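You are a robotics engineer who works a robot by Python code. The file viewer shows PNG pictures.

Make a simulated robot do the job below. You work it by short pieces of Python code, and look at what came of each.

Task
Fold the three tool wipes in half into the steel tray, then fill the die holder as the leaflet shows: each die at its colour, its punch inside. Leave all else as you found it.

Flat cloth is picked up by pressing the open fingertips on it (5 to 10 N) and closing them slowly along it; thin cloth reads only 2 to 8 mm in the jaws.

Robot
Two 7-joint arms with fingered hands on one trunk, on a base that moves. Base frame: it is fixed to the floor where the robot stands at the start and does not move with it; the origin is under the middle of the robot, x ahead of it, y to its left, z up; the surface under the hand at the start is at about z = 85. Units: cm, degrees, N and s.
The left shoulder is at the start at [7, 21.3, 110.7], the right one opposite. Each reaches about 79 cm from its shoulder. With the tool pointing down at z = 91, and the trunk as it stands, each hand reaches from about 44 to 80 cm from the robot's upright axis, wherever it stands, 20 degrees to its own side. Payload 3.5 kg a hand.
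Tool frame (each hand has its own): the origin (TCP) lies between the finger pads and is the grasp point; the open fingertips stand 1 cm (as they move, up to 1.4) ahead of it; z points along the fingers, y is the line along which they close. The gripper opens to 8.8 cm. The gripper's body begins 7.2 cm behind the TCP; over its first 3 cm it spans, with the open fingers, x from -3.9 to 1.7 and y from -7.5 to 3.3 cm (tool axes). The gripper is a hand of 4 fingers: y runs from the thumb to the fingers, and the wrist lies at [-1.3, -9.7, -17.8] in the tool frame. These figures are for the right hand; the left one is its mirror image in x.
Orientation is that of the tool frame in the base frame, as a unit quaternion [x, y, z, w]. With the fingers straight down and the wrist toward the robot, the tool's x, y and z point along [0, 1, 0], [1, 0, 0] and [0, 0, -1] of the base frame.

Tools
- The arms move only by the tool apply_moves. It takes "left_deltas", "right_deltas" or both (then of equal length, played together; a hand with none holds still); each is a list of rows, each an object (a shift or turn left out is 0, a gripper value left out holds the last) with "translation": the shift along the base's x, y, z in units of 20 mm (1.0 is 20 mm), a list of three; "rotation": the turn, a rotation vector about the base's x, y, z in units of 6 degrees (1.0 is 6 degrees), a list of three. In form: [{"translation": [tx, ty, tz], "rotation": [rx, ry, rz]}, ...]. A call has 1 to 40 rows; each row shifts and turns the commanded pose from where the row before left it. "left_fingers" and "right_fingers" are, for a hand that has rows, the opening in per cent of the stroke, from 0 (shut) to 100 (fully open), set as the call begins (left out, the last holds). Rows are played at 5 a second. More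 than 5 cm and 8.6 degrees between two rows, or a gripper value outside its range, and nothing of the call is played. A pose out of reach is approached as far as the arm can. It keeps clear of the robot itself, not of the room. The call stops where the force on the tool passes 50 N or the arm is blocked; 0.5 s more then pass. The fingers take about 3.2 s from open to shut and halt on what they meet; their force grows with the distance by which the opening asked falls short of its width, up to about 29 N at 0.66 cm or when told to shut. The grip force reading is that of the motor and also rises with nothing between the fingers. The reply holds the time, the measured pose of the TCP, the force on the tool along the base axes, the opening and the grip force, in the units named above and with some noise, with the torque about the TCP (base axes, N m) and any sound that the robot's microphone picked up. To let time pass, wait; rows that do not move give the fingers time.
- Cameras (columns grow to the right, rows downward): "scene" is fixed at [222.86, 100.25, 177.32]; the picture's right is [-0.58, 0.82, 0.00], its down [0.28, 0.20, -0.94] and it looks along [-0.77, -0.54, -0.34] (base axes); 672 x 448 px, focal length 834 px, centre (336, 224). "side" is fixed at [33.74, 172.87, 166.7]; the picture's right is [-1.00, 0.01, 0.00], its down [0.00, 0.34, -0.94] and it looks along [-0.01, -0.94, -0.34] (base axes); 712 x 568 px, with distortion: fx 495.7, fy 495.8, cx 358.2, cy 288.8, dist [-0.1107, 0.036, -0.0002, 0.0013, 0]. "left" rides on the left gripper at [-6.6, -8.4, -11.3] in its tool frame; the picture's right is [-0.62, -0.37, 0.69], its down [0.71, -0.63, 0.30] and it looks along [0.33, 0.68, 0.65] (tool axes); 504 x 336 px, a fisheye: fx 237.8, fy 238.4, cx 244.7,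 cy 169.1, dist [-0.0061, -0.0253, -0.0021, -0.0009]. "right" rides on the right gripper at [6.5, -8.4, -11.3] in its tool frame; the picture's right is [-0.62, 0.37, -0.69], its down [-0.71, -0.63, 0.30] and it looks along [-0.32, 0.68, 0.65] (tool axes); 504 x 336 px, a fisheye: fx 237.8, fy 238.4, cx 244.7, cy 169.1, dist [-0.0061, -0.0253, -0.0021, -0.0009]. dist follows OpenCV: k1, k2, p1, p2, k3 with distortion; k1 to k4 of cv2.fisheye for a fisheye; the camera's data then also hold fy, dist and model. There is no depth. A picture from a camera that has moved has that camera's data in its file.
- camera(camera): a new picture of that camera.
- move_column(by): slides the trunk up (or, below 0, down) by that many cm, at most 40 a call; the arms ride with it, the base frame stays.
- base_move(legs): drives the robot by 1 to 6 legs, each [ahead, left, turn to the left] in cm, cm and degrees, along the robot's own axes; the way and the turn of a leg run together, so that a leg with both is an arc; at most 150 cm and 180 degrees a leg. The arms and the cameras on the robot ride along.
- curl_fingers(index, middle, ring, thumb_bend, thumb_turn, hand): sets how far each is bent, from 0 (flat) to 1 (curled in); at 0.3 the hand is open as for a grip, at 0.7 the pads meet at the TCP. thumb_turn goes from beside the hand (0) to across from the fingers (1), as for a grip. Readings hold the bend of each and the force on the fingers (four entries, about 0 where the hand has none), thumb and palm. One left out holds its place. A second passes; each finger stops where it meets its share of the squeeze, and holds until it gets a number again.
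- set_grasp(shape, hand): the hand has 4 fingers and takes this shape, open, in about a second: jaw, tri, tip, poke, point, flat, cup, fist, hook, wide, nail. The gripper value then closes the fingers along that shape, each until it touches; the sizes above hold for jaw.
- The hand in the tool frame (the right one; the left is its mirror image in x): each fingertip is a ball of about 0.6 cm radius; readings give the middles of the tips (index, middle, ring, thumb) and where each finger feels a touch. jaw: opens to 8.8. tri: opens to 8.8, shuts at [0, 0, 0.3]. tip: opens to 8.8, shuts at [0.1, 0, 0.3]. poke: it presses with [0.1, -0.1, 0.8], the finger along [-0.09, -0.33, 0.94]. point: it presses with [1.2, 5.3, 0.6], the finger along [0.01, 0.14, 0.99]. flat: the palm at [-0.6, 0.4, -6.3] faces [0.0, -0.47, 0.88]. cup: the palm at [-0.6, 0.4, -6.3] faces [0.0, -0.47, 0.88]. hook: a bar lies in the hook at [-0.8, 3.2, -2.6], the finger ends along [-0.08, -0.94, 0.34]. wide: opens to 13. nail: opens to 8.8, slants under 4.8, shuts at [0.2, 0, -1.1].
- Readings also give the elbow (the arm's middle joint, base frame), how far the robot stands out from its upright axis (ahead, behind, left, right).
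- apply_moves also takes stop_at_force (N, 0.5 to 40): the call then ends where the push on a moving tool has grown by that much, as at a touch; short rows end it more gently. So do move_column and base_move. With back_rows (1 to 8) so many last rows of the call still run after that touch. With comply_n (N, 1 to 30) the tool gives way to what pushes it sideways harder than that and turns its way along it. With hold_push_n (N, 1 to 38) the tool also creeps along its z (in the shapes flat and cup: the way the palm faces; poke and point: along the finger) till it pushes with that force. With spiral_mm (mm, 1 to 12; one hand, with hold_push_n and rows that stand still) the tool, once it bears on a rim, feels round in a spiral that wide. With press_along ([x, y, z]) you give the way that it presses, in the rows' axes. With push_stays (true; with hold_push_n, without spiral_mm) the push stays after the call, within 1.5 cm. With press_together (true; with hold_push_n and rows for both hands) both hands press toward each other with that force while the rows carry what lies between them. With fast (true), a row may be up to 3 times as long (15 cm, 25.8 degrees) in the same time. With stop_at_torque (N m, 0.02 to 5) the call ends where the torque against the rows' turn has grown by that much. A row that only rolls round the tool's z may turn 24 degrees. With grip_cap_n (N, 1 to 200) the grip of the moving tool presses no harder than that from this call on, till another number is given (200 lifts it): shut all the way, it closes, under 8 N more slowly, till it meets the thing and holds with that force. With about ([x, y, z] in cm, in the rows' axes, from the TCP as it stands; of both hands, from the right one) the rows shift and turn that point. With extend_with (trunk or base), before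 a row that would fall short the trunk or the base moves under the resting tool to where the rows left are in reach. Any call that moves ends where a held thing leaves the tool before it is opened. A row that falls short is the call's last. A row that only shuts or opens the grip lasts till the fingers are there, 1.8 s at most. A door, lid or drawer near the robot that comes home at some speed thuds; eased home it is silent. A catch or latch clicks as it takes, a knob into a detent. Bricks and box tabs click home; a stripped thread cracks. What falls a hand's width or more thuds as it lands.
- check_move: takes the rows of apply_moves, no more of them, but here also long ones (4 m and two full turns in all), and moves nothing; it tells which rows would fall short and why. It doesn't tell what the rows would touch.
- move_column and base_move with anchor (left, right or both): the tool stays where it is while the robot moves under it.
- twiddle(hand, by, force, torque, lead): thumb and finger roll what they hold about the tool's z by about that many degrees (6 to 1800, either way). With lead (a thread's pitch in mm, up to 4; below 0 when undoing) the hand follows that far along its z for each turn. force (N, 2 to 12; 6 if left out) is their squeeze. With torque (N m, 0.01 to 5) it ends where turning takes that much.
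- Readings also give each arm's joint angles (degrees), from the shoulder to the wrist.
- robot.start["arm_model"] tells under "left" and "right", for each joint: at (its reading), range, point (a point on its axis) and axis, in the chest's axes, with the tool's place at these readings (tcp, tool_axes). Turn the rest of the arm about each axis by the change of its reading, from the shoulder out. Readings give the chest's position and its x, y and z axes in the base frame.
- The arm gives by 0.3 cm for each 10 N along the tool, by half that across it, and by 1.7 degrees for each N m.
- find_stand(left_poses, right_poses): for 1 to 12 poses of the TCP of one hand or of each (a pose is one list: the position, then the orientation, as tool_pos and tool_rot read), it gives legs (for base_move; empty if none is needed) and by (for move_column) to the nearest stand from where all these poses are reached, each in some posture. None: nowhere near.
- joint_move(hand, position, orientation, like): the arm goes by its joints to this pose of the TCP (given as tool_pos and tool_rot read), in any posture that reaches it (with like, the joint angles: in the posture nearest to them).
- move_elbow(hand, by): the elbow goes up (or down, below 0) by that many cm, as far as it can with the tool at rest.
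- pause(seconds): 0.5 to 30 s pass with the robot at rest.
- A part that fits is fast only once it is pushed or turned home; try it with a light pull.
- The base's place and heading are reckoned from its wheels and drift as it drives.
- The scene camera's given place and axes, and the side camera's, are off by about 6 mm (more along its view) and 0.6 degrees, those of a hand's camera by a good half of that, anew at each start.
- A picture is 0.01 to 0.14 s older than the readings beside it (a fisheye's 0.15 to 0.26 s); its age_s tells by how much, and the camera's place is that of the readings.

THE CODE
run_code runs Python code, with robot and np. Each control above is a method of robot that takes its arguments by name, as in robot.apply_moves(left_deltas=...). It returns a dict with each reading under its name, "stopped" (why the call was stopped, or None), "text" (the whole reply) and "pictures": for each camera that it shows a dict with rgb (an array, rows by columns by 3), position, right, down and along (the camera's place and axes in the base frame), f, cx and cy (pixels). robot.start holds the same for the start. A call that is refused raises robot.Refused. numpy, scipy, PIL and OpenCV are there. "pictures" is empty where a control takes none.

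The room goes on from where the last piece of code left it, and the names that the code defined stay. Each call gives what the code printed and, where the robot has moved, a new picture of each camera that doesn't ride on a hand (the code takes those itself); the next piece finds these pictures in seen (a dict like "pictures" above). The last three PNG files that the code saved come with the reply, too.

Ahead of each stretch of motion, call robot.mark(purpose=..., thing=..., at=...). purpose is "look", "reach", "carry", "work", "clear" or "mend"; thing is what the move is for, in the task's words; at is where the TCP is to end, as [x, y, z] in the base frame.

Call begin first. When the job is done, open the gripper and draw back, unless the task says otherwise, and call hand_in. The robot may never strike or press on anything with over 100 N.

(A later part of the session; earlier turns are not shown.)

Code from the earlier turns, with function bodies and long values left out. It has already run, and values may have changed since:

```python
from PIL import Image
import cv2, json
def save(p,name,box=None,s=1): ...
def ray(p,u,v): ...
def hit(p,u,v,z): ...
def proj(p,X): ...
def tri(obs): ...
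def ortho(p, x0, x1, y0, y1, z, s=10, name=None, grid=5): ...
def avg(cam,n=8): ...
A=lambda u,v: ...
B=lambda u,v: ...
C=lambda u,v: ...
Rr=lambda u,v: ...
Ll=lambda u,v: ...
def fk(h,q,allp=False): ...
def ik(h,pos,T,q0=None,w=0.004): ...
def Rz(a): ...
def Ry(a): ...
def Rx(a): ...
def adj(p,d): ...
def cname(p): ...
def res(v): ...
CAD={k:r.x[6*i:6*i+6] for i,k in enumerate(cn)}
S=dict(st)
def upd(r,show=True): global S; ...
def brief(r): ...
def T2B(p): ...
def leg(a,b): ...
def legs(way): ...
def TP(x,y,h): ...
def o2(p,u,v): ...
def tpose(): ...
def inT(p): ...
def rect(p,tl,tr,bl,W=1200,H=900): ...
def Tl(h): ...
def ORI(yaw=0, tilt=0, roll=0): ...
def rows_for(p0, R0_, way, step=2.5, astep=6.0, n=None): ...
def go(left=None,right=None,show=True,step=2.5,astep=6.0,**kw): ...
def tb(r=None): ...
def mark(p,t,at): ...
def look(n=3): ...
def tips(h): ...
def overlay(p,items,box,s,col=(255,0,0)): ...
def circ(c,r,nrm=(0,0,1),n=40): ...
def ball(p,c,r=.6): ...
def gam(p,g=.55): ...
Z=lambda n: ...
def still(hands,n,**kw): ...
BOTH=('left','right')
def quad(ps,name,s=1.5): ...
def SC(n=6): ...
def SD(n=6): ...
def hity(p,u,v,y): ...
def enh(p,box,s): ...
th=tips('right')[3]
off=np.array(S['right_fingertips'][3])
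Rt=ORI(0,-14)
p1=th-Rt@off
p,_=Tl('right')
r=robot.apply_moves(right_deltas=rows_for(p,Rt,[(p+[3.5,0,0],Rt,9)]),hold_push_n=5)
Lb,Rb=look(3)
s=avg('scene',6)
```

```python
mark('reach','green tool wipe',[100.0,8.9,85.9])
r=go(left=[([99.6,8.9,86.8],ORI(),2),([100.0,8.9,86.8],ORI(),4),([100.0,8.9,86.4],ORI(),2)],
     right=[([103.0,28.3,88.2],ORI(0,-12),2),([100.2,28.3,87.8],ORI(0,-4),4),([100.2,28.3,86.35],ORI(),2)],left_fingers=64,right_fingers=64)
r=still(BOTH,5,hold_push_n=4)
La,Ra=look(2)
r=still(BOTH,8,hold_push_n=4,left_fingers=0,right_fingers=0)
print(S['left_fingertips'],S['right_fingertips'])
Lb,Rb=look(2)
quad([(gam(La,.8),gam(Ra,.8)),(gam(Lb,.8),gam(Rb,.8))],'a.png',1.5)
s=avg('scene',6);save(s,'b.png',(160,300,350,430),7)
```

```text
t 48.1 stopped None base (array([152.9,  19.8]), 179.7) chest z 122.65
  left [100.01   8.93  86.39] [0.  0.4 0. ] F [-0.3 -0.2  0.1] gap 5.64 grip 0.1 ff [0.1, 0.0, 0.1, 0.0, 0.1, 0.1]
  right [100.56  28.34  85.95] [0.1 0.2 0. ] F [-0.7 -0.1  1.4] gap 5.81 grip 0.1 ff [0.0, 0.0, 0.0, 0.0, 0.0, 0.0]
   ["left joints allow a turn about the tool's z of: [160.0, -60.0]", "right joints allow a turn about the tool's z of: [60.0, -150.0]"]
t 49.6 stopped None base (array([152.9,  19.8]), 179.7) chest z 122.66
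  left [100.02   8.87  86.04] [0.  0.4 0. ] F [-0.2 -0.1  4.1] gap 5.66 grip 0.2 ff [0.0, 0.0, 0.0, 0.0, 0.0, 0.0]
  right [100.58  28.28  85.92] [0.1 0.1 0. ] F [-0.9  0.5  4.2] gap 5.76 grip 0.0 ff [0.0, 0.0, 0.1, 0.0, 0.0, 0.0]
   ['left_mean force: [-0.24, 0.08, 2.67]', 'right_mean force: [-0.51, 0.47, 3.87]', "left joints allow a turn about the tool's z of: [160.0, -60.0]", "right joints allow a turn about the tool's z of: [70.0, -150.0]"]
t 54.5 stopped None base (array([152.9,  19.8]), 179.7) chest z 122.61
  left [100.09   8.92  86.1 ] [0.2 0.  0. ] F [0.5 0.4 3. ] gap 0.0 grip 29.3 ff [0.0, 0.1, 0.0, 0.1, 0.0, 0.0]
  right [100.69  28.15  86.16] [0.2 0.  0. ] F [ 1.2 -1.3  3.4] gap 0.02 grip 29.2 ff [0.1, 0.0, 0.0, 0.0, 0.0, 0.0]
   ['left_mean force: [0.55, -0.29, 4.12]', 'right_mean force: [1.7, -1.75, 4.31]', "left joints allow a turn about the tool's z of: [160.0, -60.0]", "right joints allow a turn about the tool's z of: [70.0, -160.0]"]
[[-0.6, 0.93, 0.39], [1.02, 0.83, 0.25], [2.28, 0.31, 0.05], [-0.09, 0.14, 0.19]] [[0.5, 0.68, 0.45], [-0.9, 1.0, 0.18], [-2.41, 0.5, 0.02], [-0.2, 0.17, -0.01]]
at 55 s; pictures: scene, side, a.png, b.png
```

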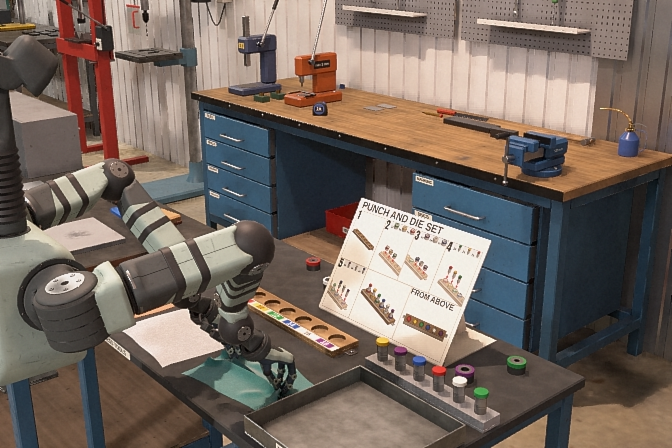

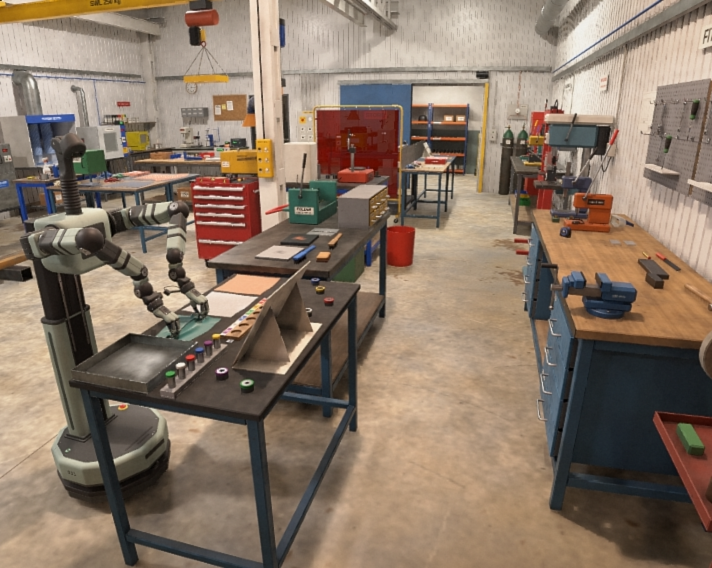

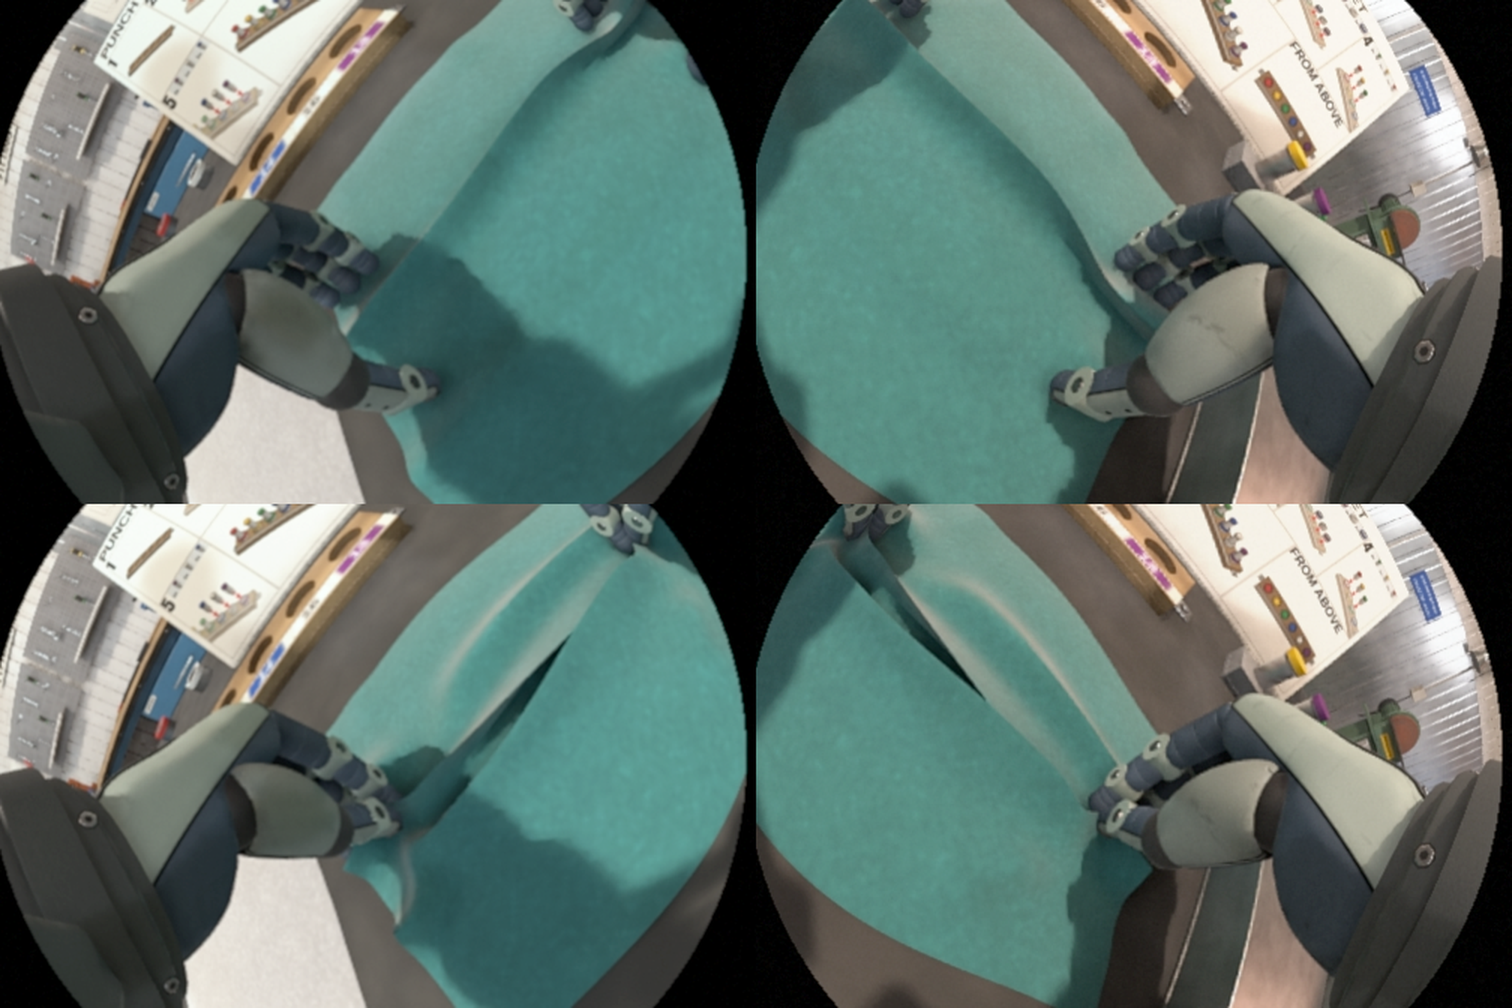

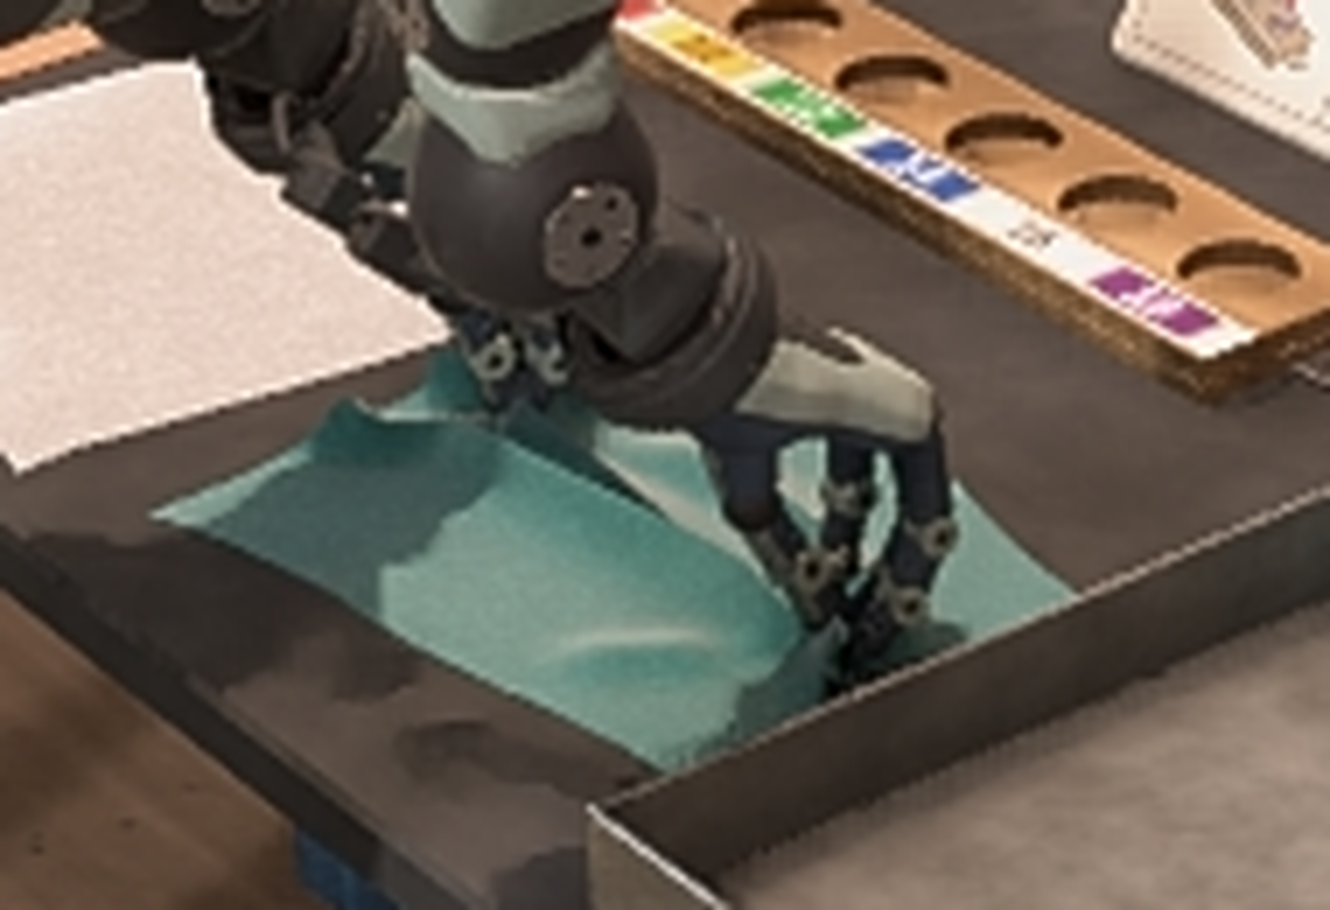

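```python
mark('carry','green tool wipe',[100.1,8.9,103])
pl,_=Tl('left');pr,_=Tl('right')
r=go(left=[(pl+[0,0,3],ORI(),4),([100.3,pl[1],103],ORI(),9)],right=[(pr+[0,0,3],ORI(),4),([100.6,pr[1],103],ORI(),9)])
Lb,Rb=look(2)
quad([(gam(Lb,.8),gam(Rb,.8))],'a.png',1.8)
s=avg('scene',6);save(s,'b.png',(150,220,370,430),5)
s=avg('side',6);save(s,'c.png',(120,260,260,370),8)
```

```text
t 55.5 stopped stopped in row 4 (right hand): the held thing left the tool; the commanded pose is now the measured one base (array([152.9,  19.8]), 179.7) chest z 122.65
  left [100.06   8.88  88.24] [-0.2  0.1  0. ] F [-0.1 -0.1 -0.1] gap 0.0 grip 28.9 ff [0.0, 0.0, 0.0, 0.1, 0.0, 0.0]
  right [100.55  28.36  88.26] [0.3 0.  0. ] F [-0.1 -0.  -0.2] gap 0.05 grip 29.4 ff [0.1, 0.1, 0.0, 0.1, 0.0, 0.0]
   ["left joints allow a turn about the tool's z of: [260.0, -70.0]", "right joints allow a turn about the tool's z of: [70.0, -170.0]", 'stopped in row 4 (right hand): the held thing left the tool; the commanded pose is now the measured one']
at 55 s; pictures: scene, side, a.png, b.png, c.png
```

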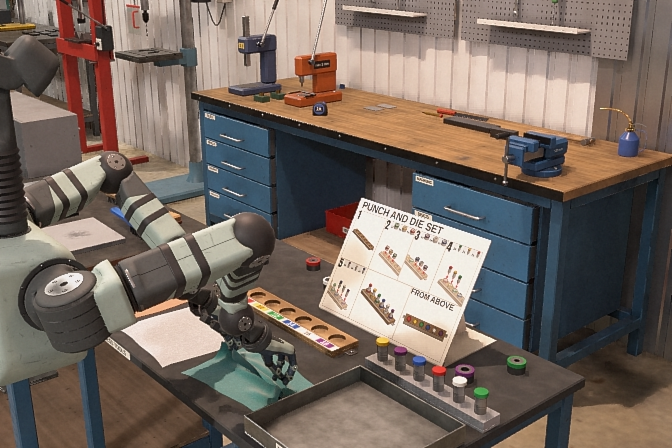

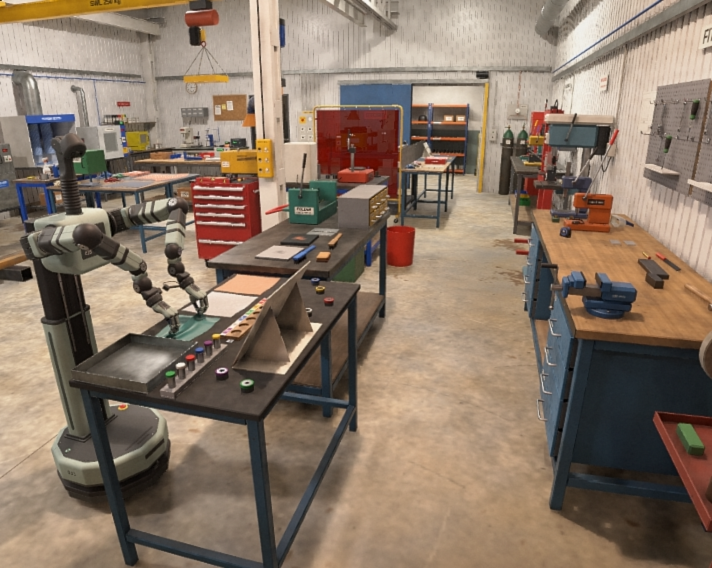

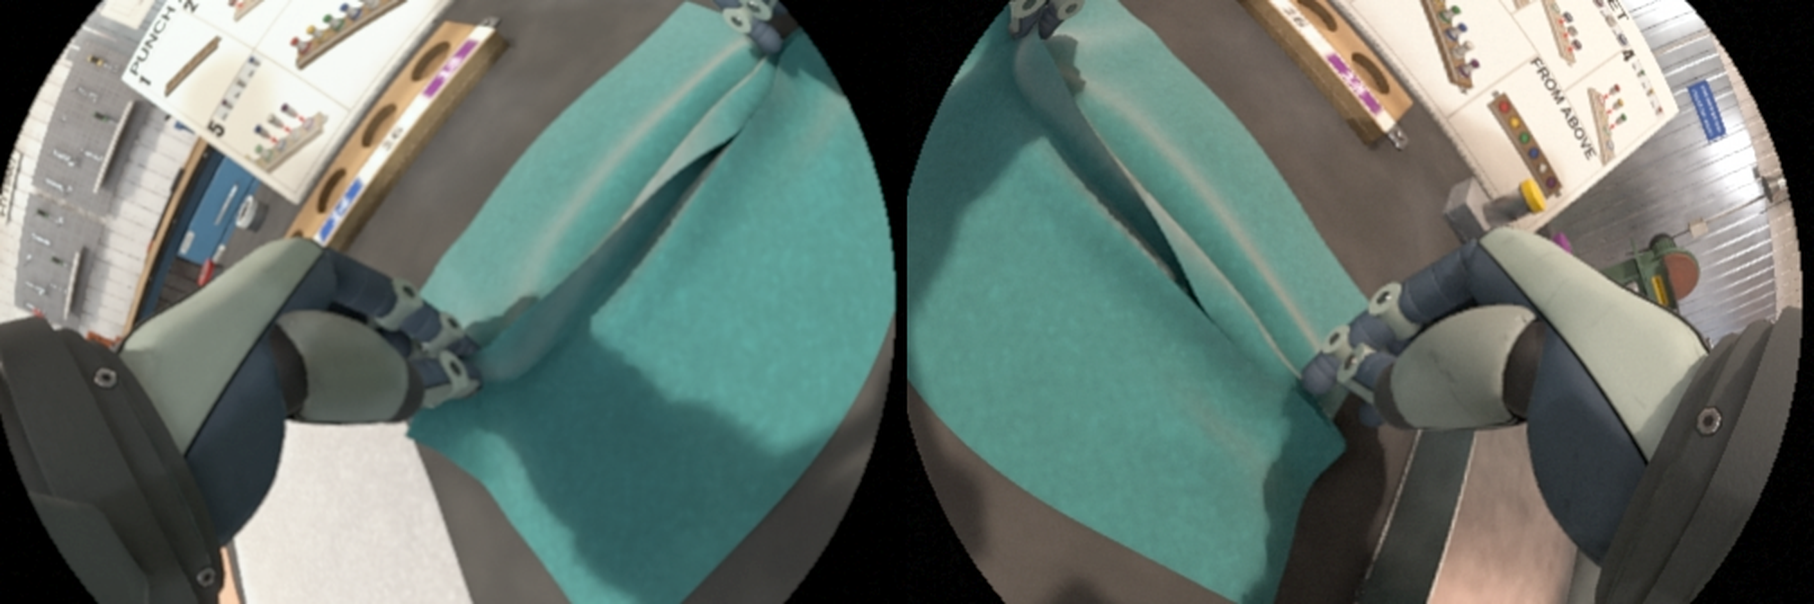

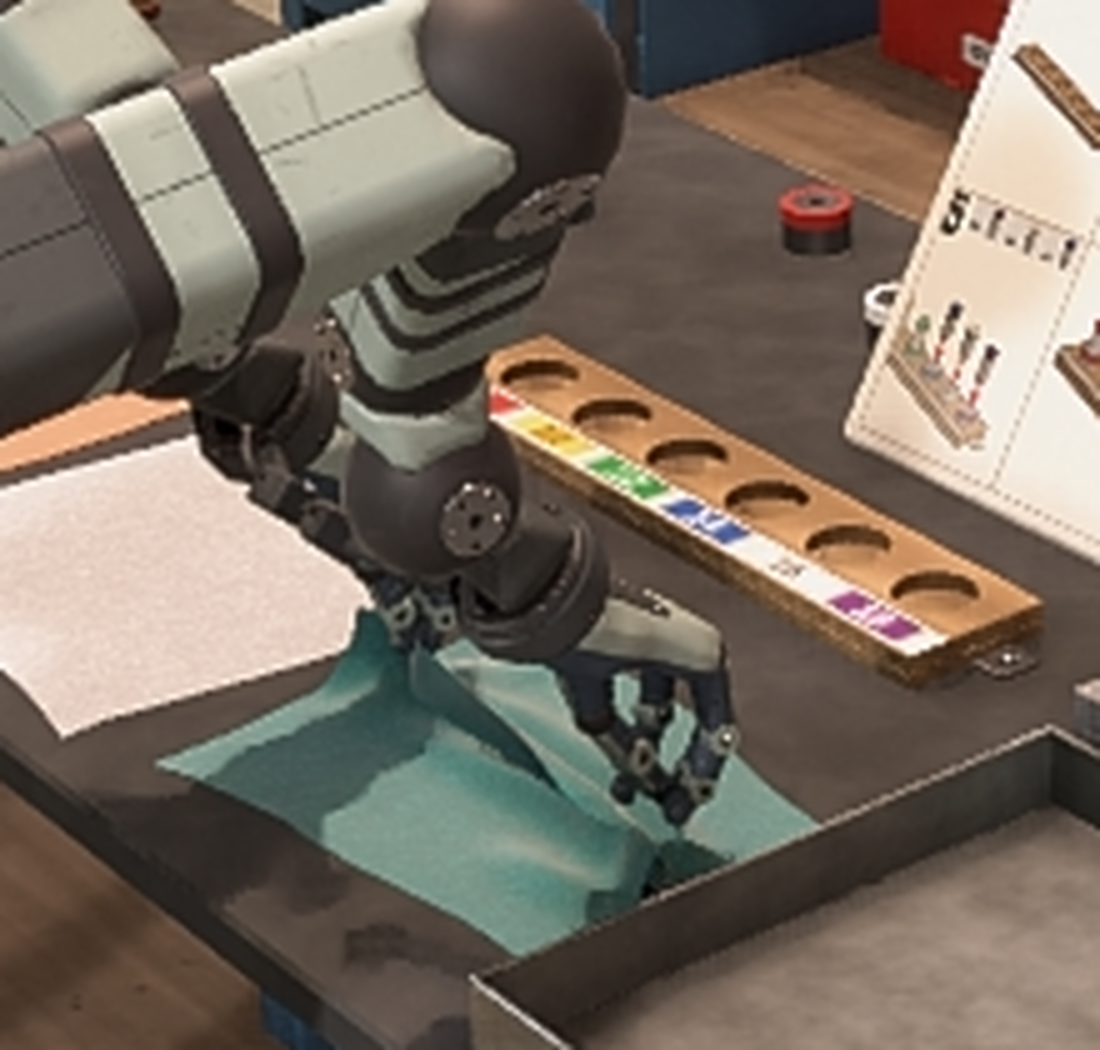

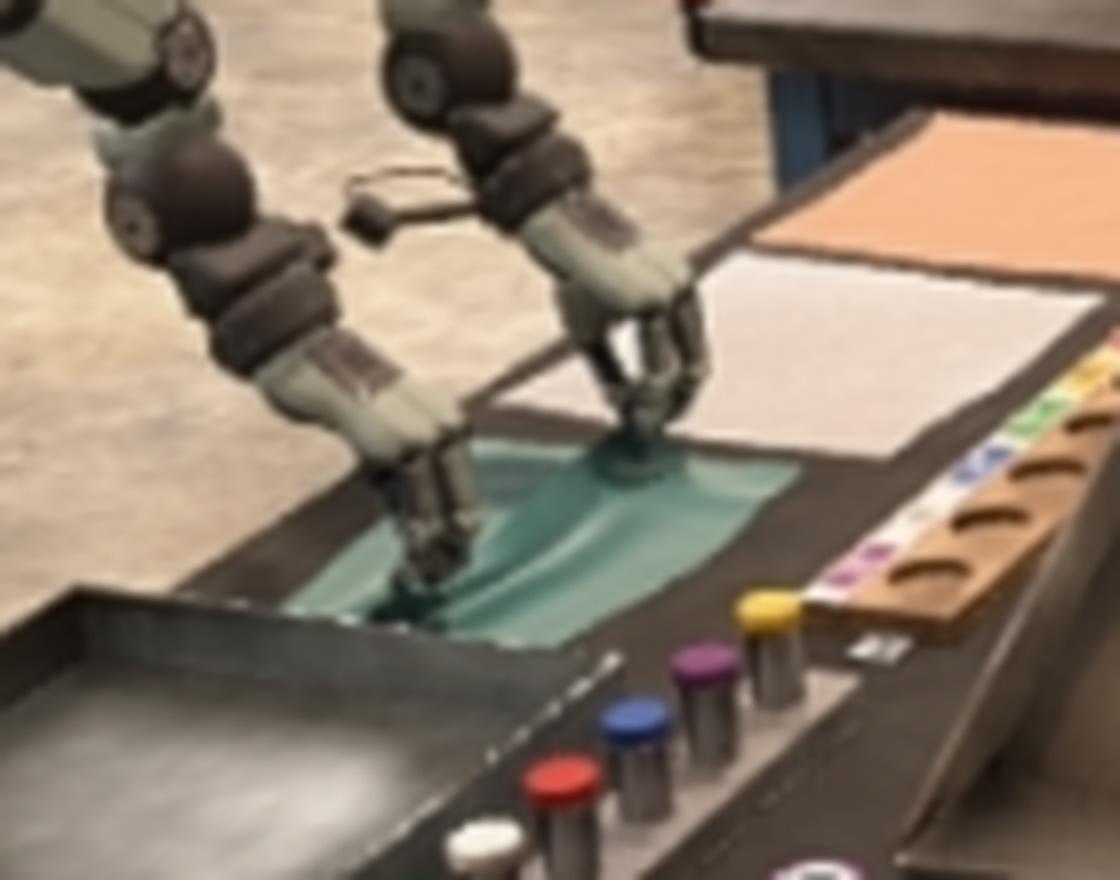

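```python
print(S['left_fingertips'],S['right_fingertips'],S['left_bend'],S['right_bend'])
mark('mend','green tool wipe',[100.5,28.3,86.2])
r=go(right=[([100.55,28.36,89.0],ORI(),2),([100.55,28.36,89.0],ORI(),6)],right_fingers=55)
Lb,Rb=look(6)
a=overlay(gam(Lb,.7),[],(180,110,400,300),4)
b=overlay(gam(Rb,.7),[],(90,110,310,300),4)
Image.fromarray(np.hstack([a,b])).save('a.png')
s=avg('scene',8);save(gam(s,.8),'b.png',(175,325,335,425),9)
Image.fromarray(np.hstack([ortho(Lb,82,115,0,40,85,18),ortho(Rb,82,115,0,40,85,18)])).save('o.png')
```

```text
[[-0.6, 0.93, 0.39], [1.02, 0.83, 0.25], [2.28, 0.31, 0.05], [-0.1, 0.22, 0.21]] [[0.43, -0.21, 0.04], [-0.87, 1.12, 0.04], [-2.37, 0.38, 0.0], [-0.11, 0.88, -0.24]] [0.66, 0.7, 0.71, 0.7, 1.0] [0.73, 0.68, 0.7, 0.72, 1.0]
t 57.1 stopped None base (array([152.9,  19.8]), 179.7) chest z 122.65
  left [100.05   8.88  88.24] [-0.2  0.1  0. ] F [-0.1 -0.1 -0.2] gap 0.0 grip 28.9 ff [0.1, 0.0, 0.1, 0.1, 0.1, 0.1]
  right [100.57  28.32  88.98] [ 0.4 -0.   0. ] F [-0.   0.1 -0.1] gap 4.82 grip 0.0 ff [0.1, 0.0, 0.1, 0.1, 0.1, 0.0]
   ['left_mean force: [-0.1, -0.13, -0.22]', 'right_mean force: [-0.01, 0.3, -0.11]', "right joints allow a turn about the tool's z of: [70.0, -180.0]"]
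at 57 s; pictures: scene, side, a.png, b.png, o.png
```

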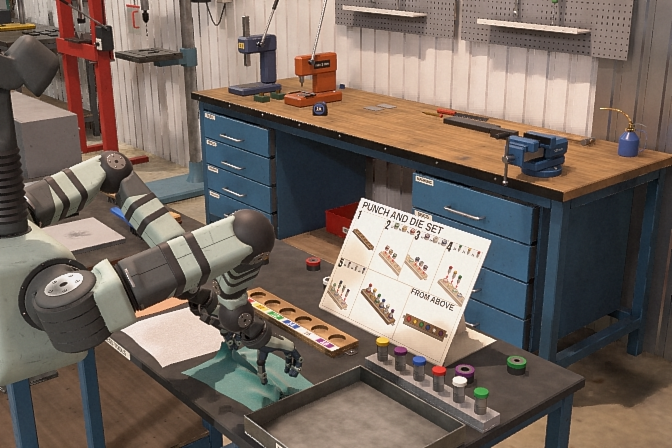

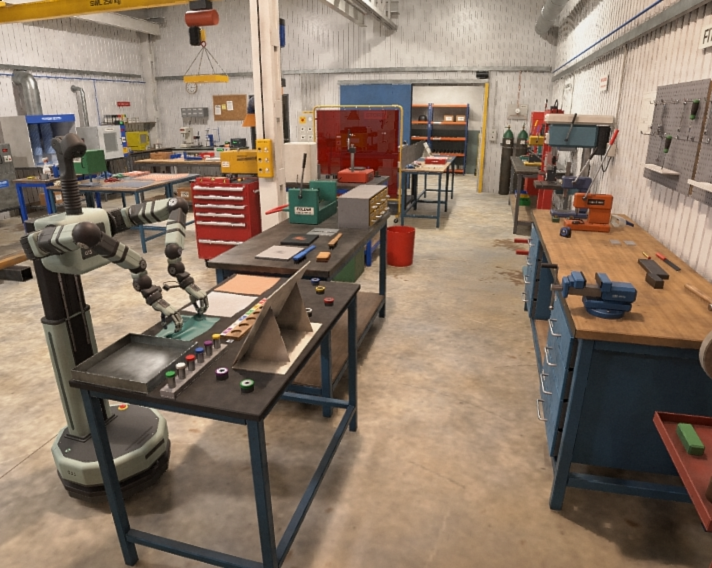

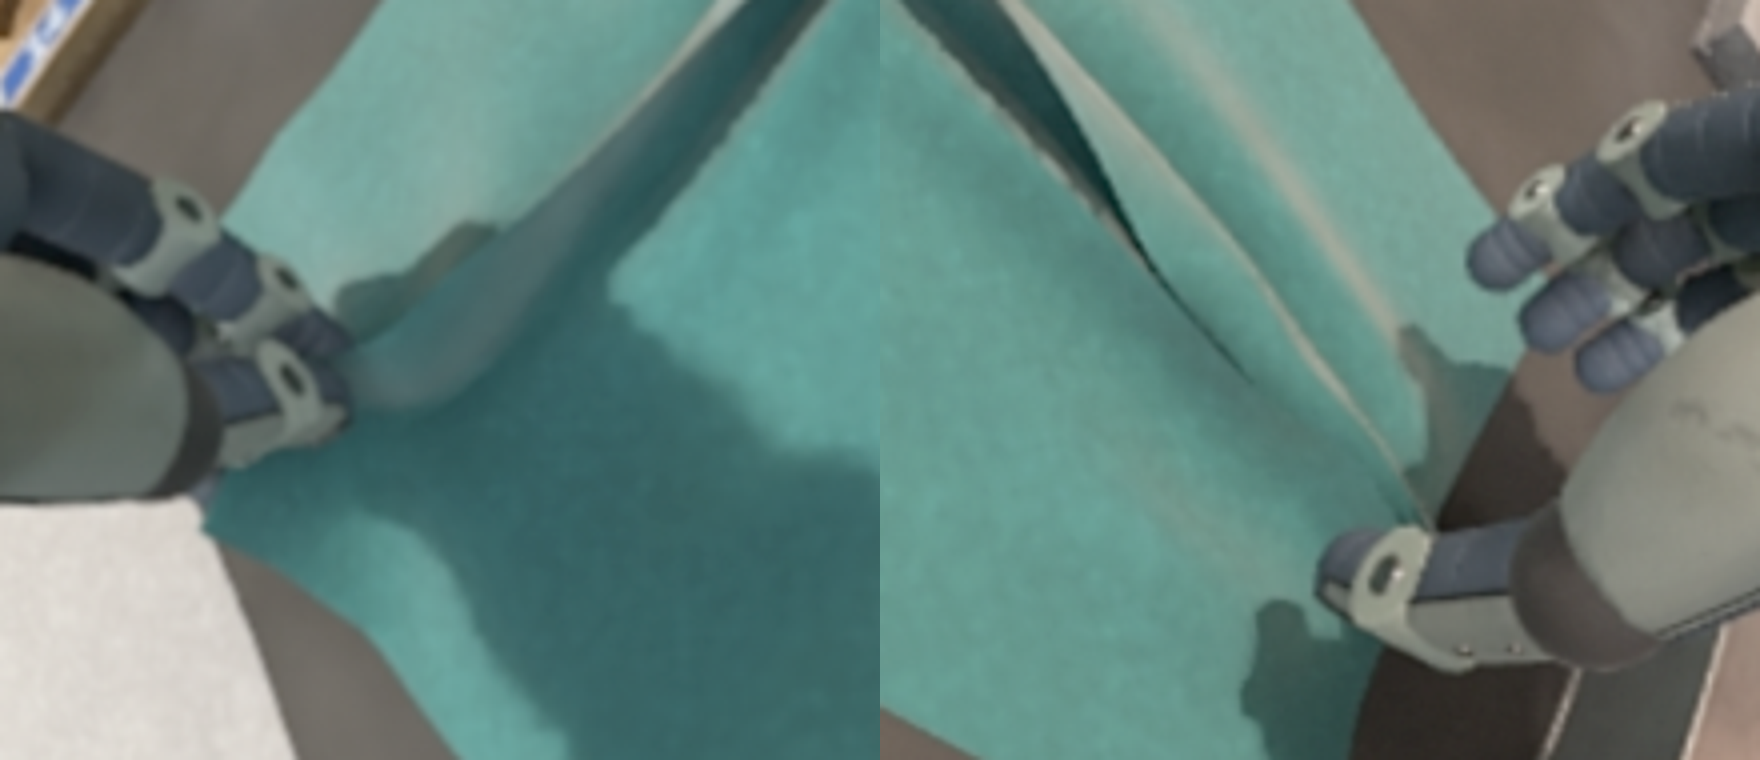

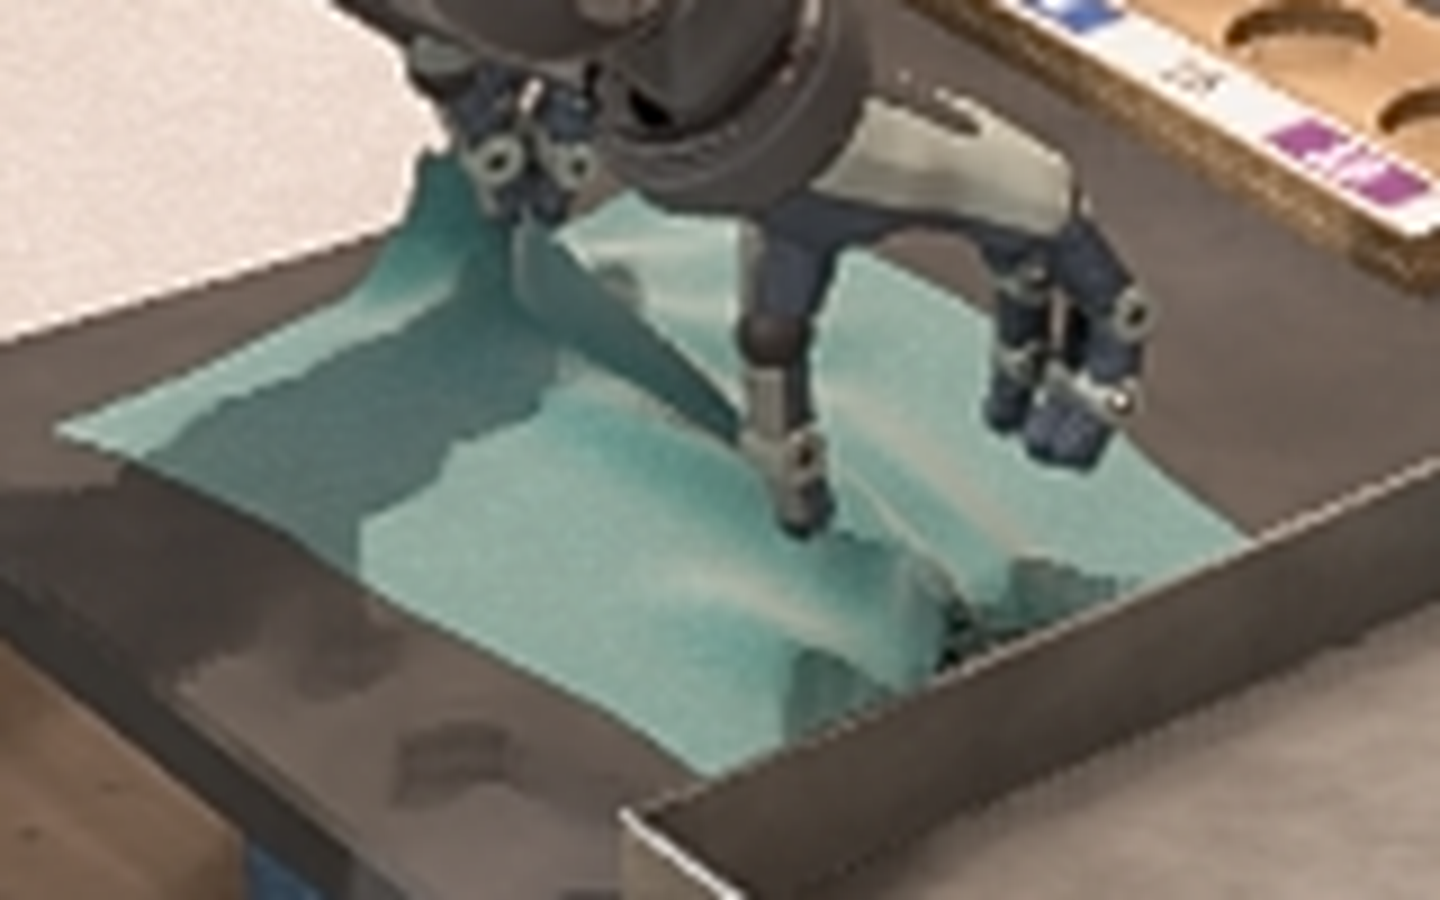

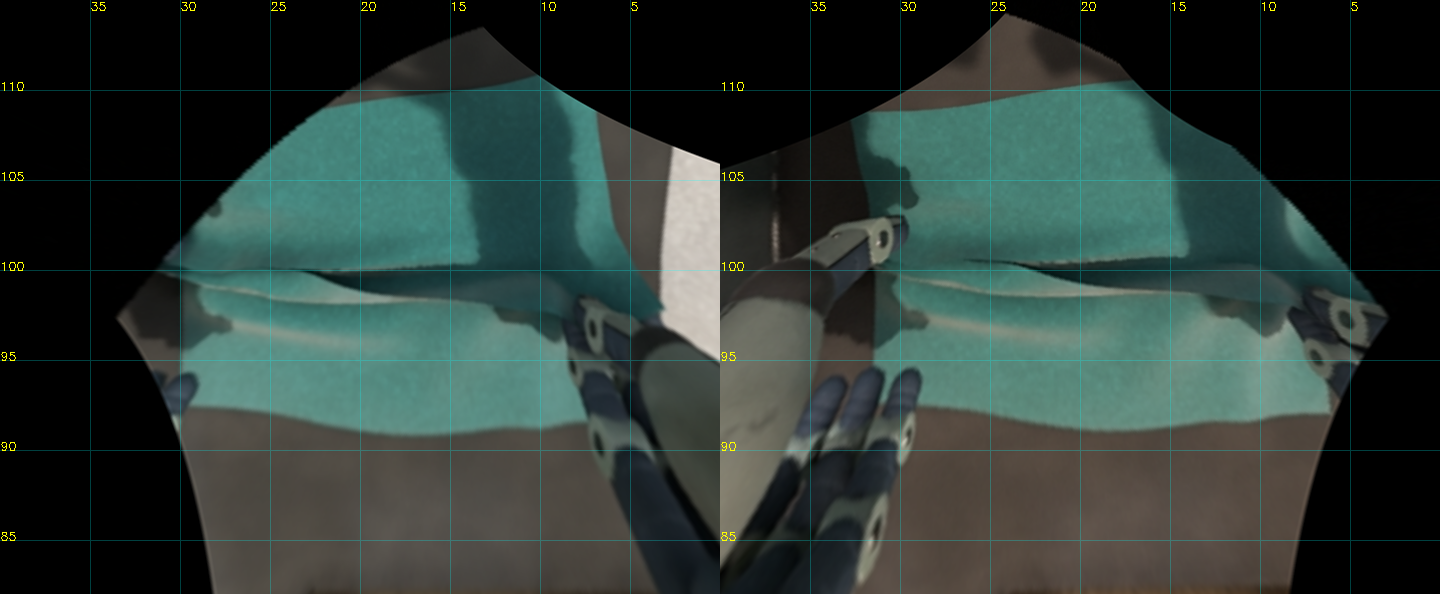

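```python
r=go(right=[([100.6,28.3,88.5],ORI(),2),([100.6,28.3,86.25],ORI(),4)],right_fingers=38)
La,Ra=look(2)
r=still(['right'],6,right_fingers=0,grip_cap_n=7)
print(S['right_fingertips'],S['right_bend'])
Lb,Rb=look(3)
a=overlay(gam(Ra,.7),[],(90,110,310,300),4)
b=overlay(gam(Rb,.7),[],(90,110,310,300),4)
Image.fromarray(np.hstack([a,b])).save('a.png')
s=avg('scene',8);save(gam(s,.8),'b.png',(175,325,335,425),9)
```

```text
t 58.7 stopped None base (array([152.9,  19.8]), 179.7) chest z 122.65
  left [100.04   8.88  88.23] [-0.2  0.1  0. ] F [-0.  -0.2 -0.1] gap 0.0 grip 28.9 ff [0.0, 0.1, 0.1, 0.0, 0.0, 0.0]
  right [100.48  28.3   86.29] [-0.3 -0.   0. ] F [0.  0.  0.3] gap 3.26 grip 0.2 ff [0.0, 0.1, 0.0, 0.1, 0.0, 0.0]
   ["right joints allow a turn about the tool's z of: [60.0, -160.0]"]
t 62.0 stopped None base (array([152.9,  19.8]), 179.7) chest z 122.64
  left [100.07   8.87  88.24] [-0.2  0.1  0. ] F [-0.   0.1 -0.1] gap 0.0 grip 29.1 ff [0.1, 0.0, 0.0, 0.0, 0.0, 0.1]
  right [100.6   28.25  86.34] [-0.3 -0.   0. ] F [ 1.4 -0.2  2.9] gap 0.0 grip 6.7 ff [0.1, 0.0, 0.0, 0.0, 0.0, 0.0]
   ['left_mean force: [-0.11, -0.05, -0.14]', 'right_mean force: [0.5, -0.18, 1.38]', "right joints allow a turn about the tool's z of: [60.0, -160.0]"]
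[[0.56, 0.42, 0.36], [-0.83, 0.27, 0.42], [-2.29, -0.12, -0.01], [-0.07, -0.76, 0.48]] [0.69, 0.7, 0.72, 0.7, 1.0]
at 62 s; pictures: scene, side, a.png, b.png
```

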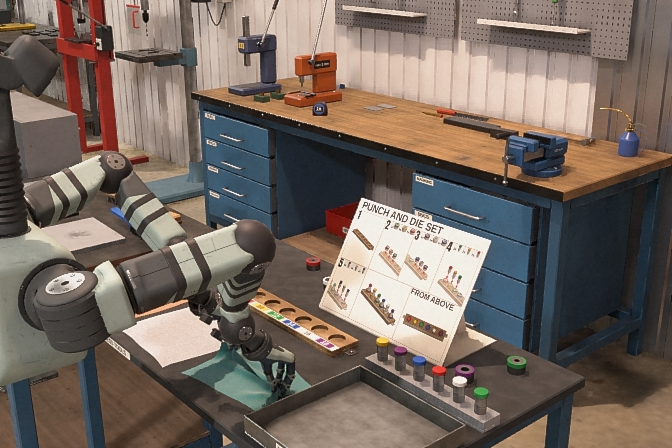

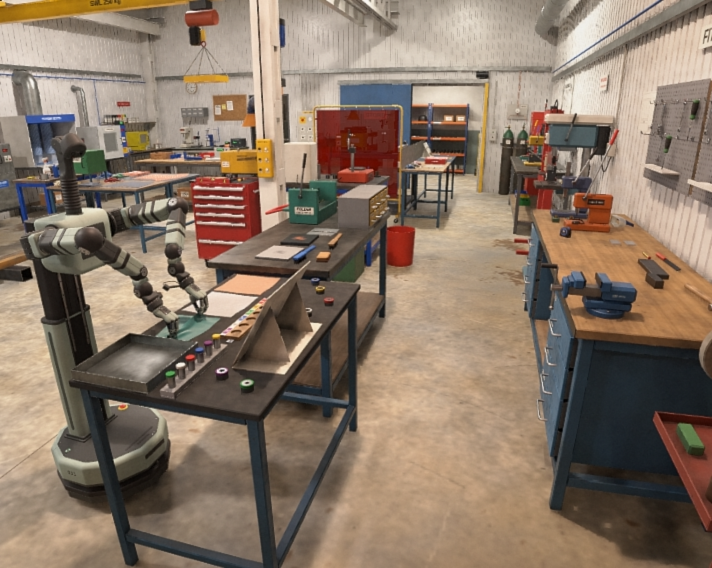

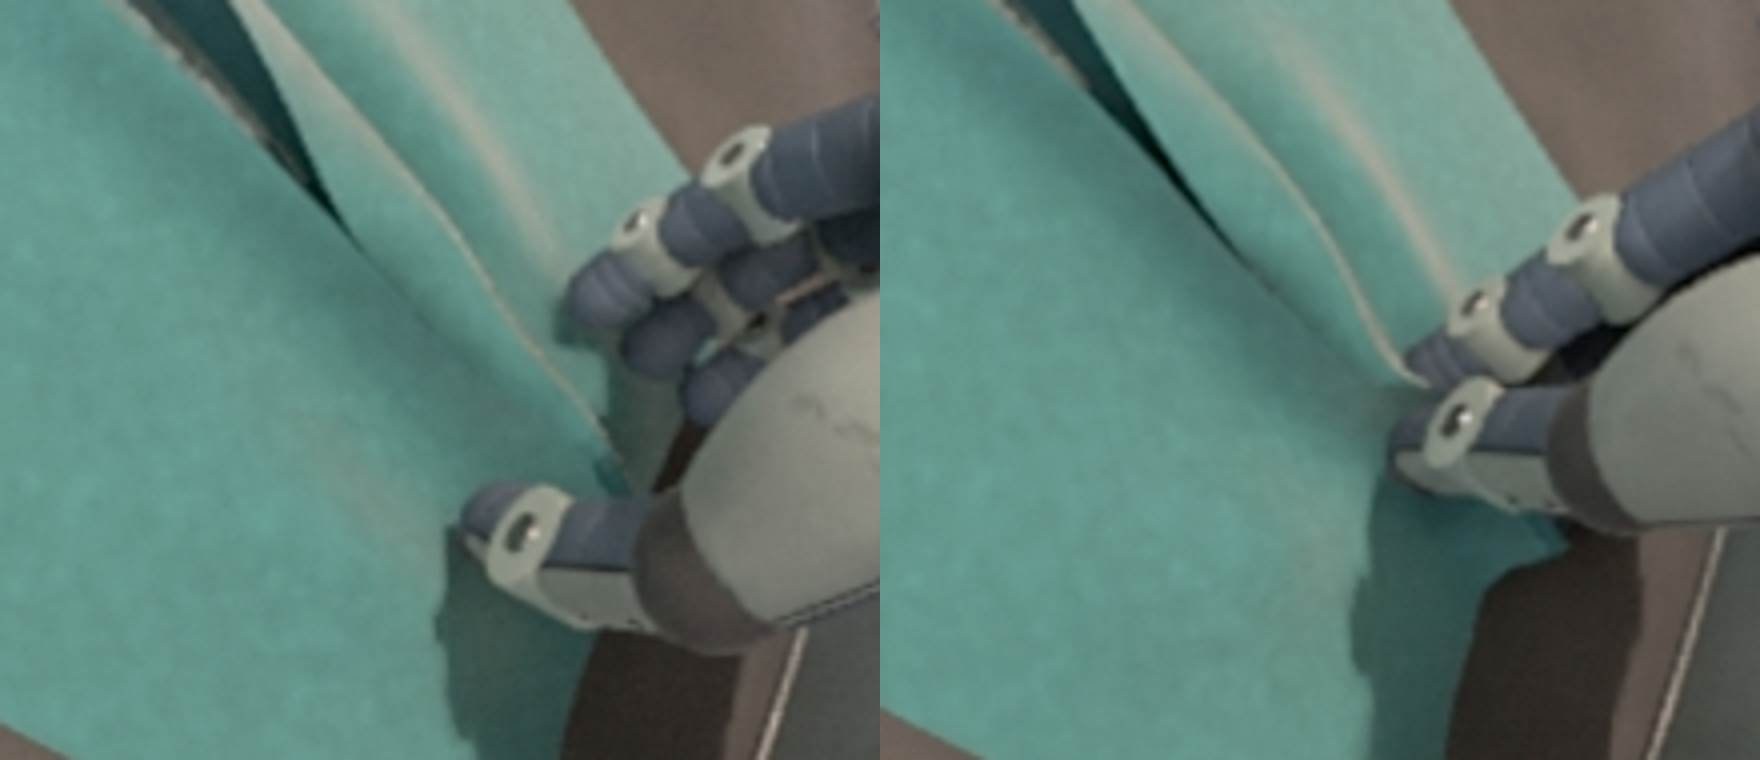

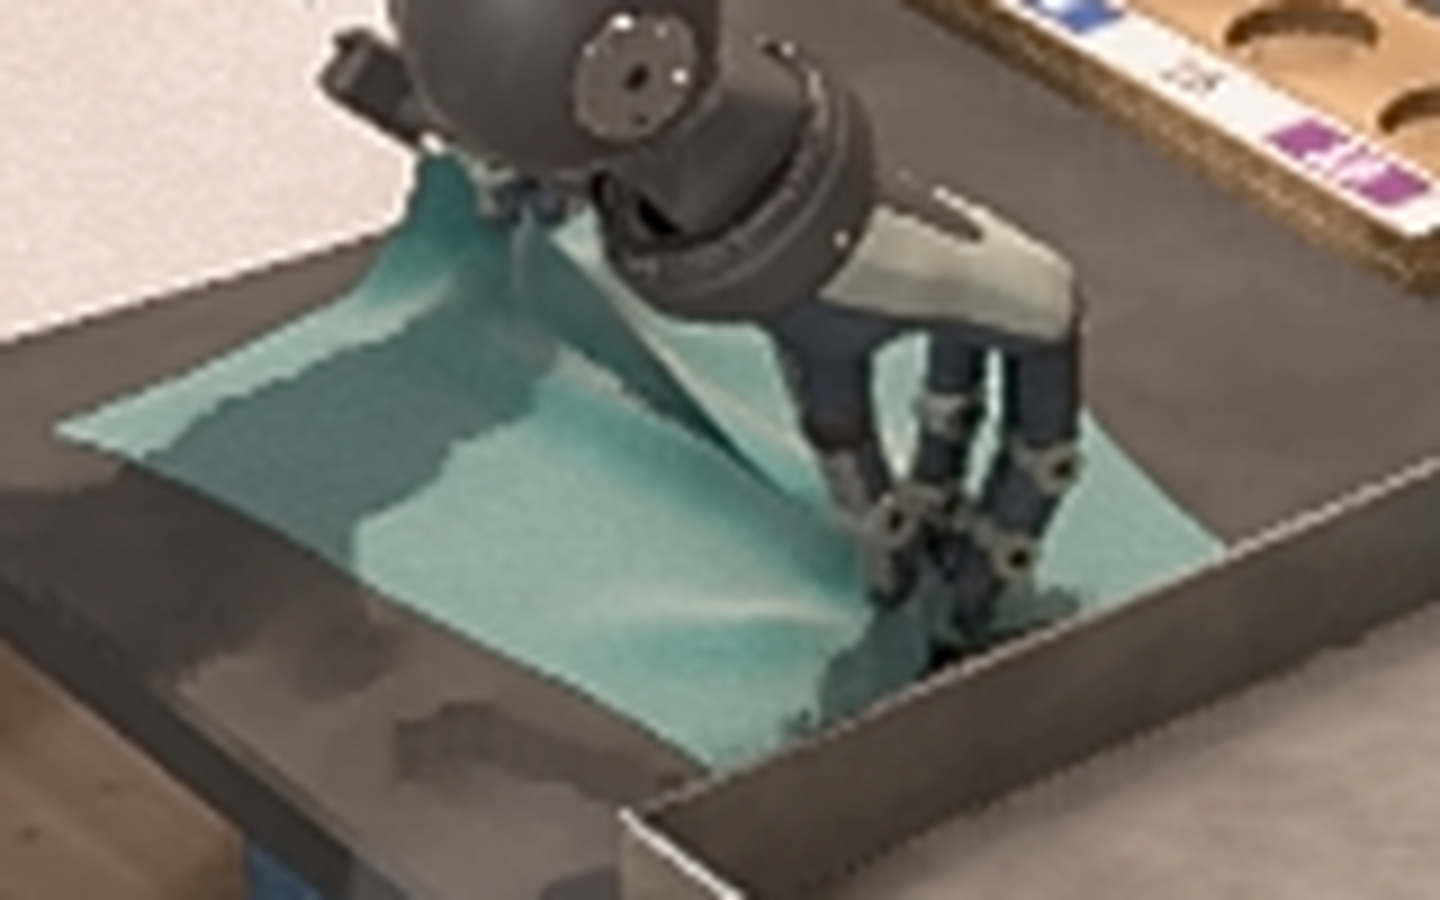

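```python
mark('carry','green tool wipe',[100.1,8.9,104])
pl,_=Tl('left');pr,_=Tl('right')
r=go(left=[(pl+[0,0,1],ORI(),4),([100.2,pl[1],104],ORI(),12)],right=[(pr+[0,0,2.9],ORI(),4),([100.6,pr[1],104],ORI(),12)],grip_cap_n=7.5)
print(S['left_fingertips'],S['right_fingertips'])
Lb,Rb=look(2)
quad([(gam(Lb,.8),gam(Rb,.8))],'a.png',1.8)
s=avg('scene',6);save(s,'b.png',(150,220,370,430),5)
s=avg('side',6);save(s,'c.png',(120,260,260,370),8)
```

```text
t 65.6 stopped None base (array([152.9,  19.8]), 179.7) chest z 122.63
  left [100.25   8.97 104.07] [0.2 0.  0. ] F [-0.1  1.6 -0.1] gap 0.0 grip 7.1 ff [0.1, 0.0, 0.1, 0.0, 0.0, 0.1]
  right [100.65  28.26 103.97] [-0.2  0.1 -0.1] F [-0.1 -1.4 -0.3] gap 0.0 grip 6.8 ff [0.0, 0.0, 0.0, 0.0, 0.1, 0.0]
   ["left joints allow a turn about the tool's z of: [230.0, -60.0]", "right joints allow a turn about the tool's z of: [70.0, -230.0]"]
[[-0.47, 0.89, 0.36], [1.0, 0.86, 0.35], [2.3, 0.19, 0.09], [0.12, 0.09, 0.17]] [[0.6, 0.43, 0.42], [-0.83, 0.27, 0.42], [-2.29, -0.12, -0.01], [-0.11, -0.6, 0.34]]
at 66 s; pictures: scene, side, a.png, b.png, c.png
```

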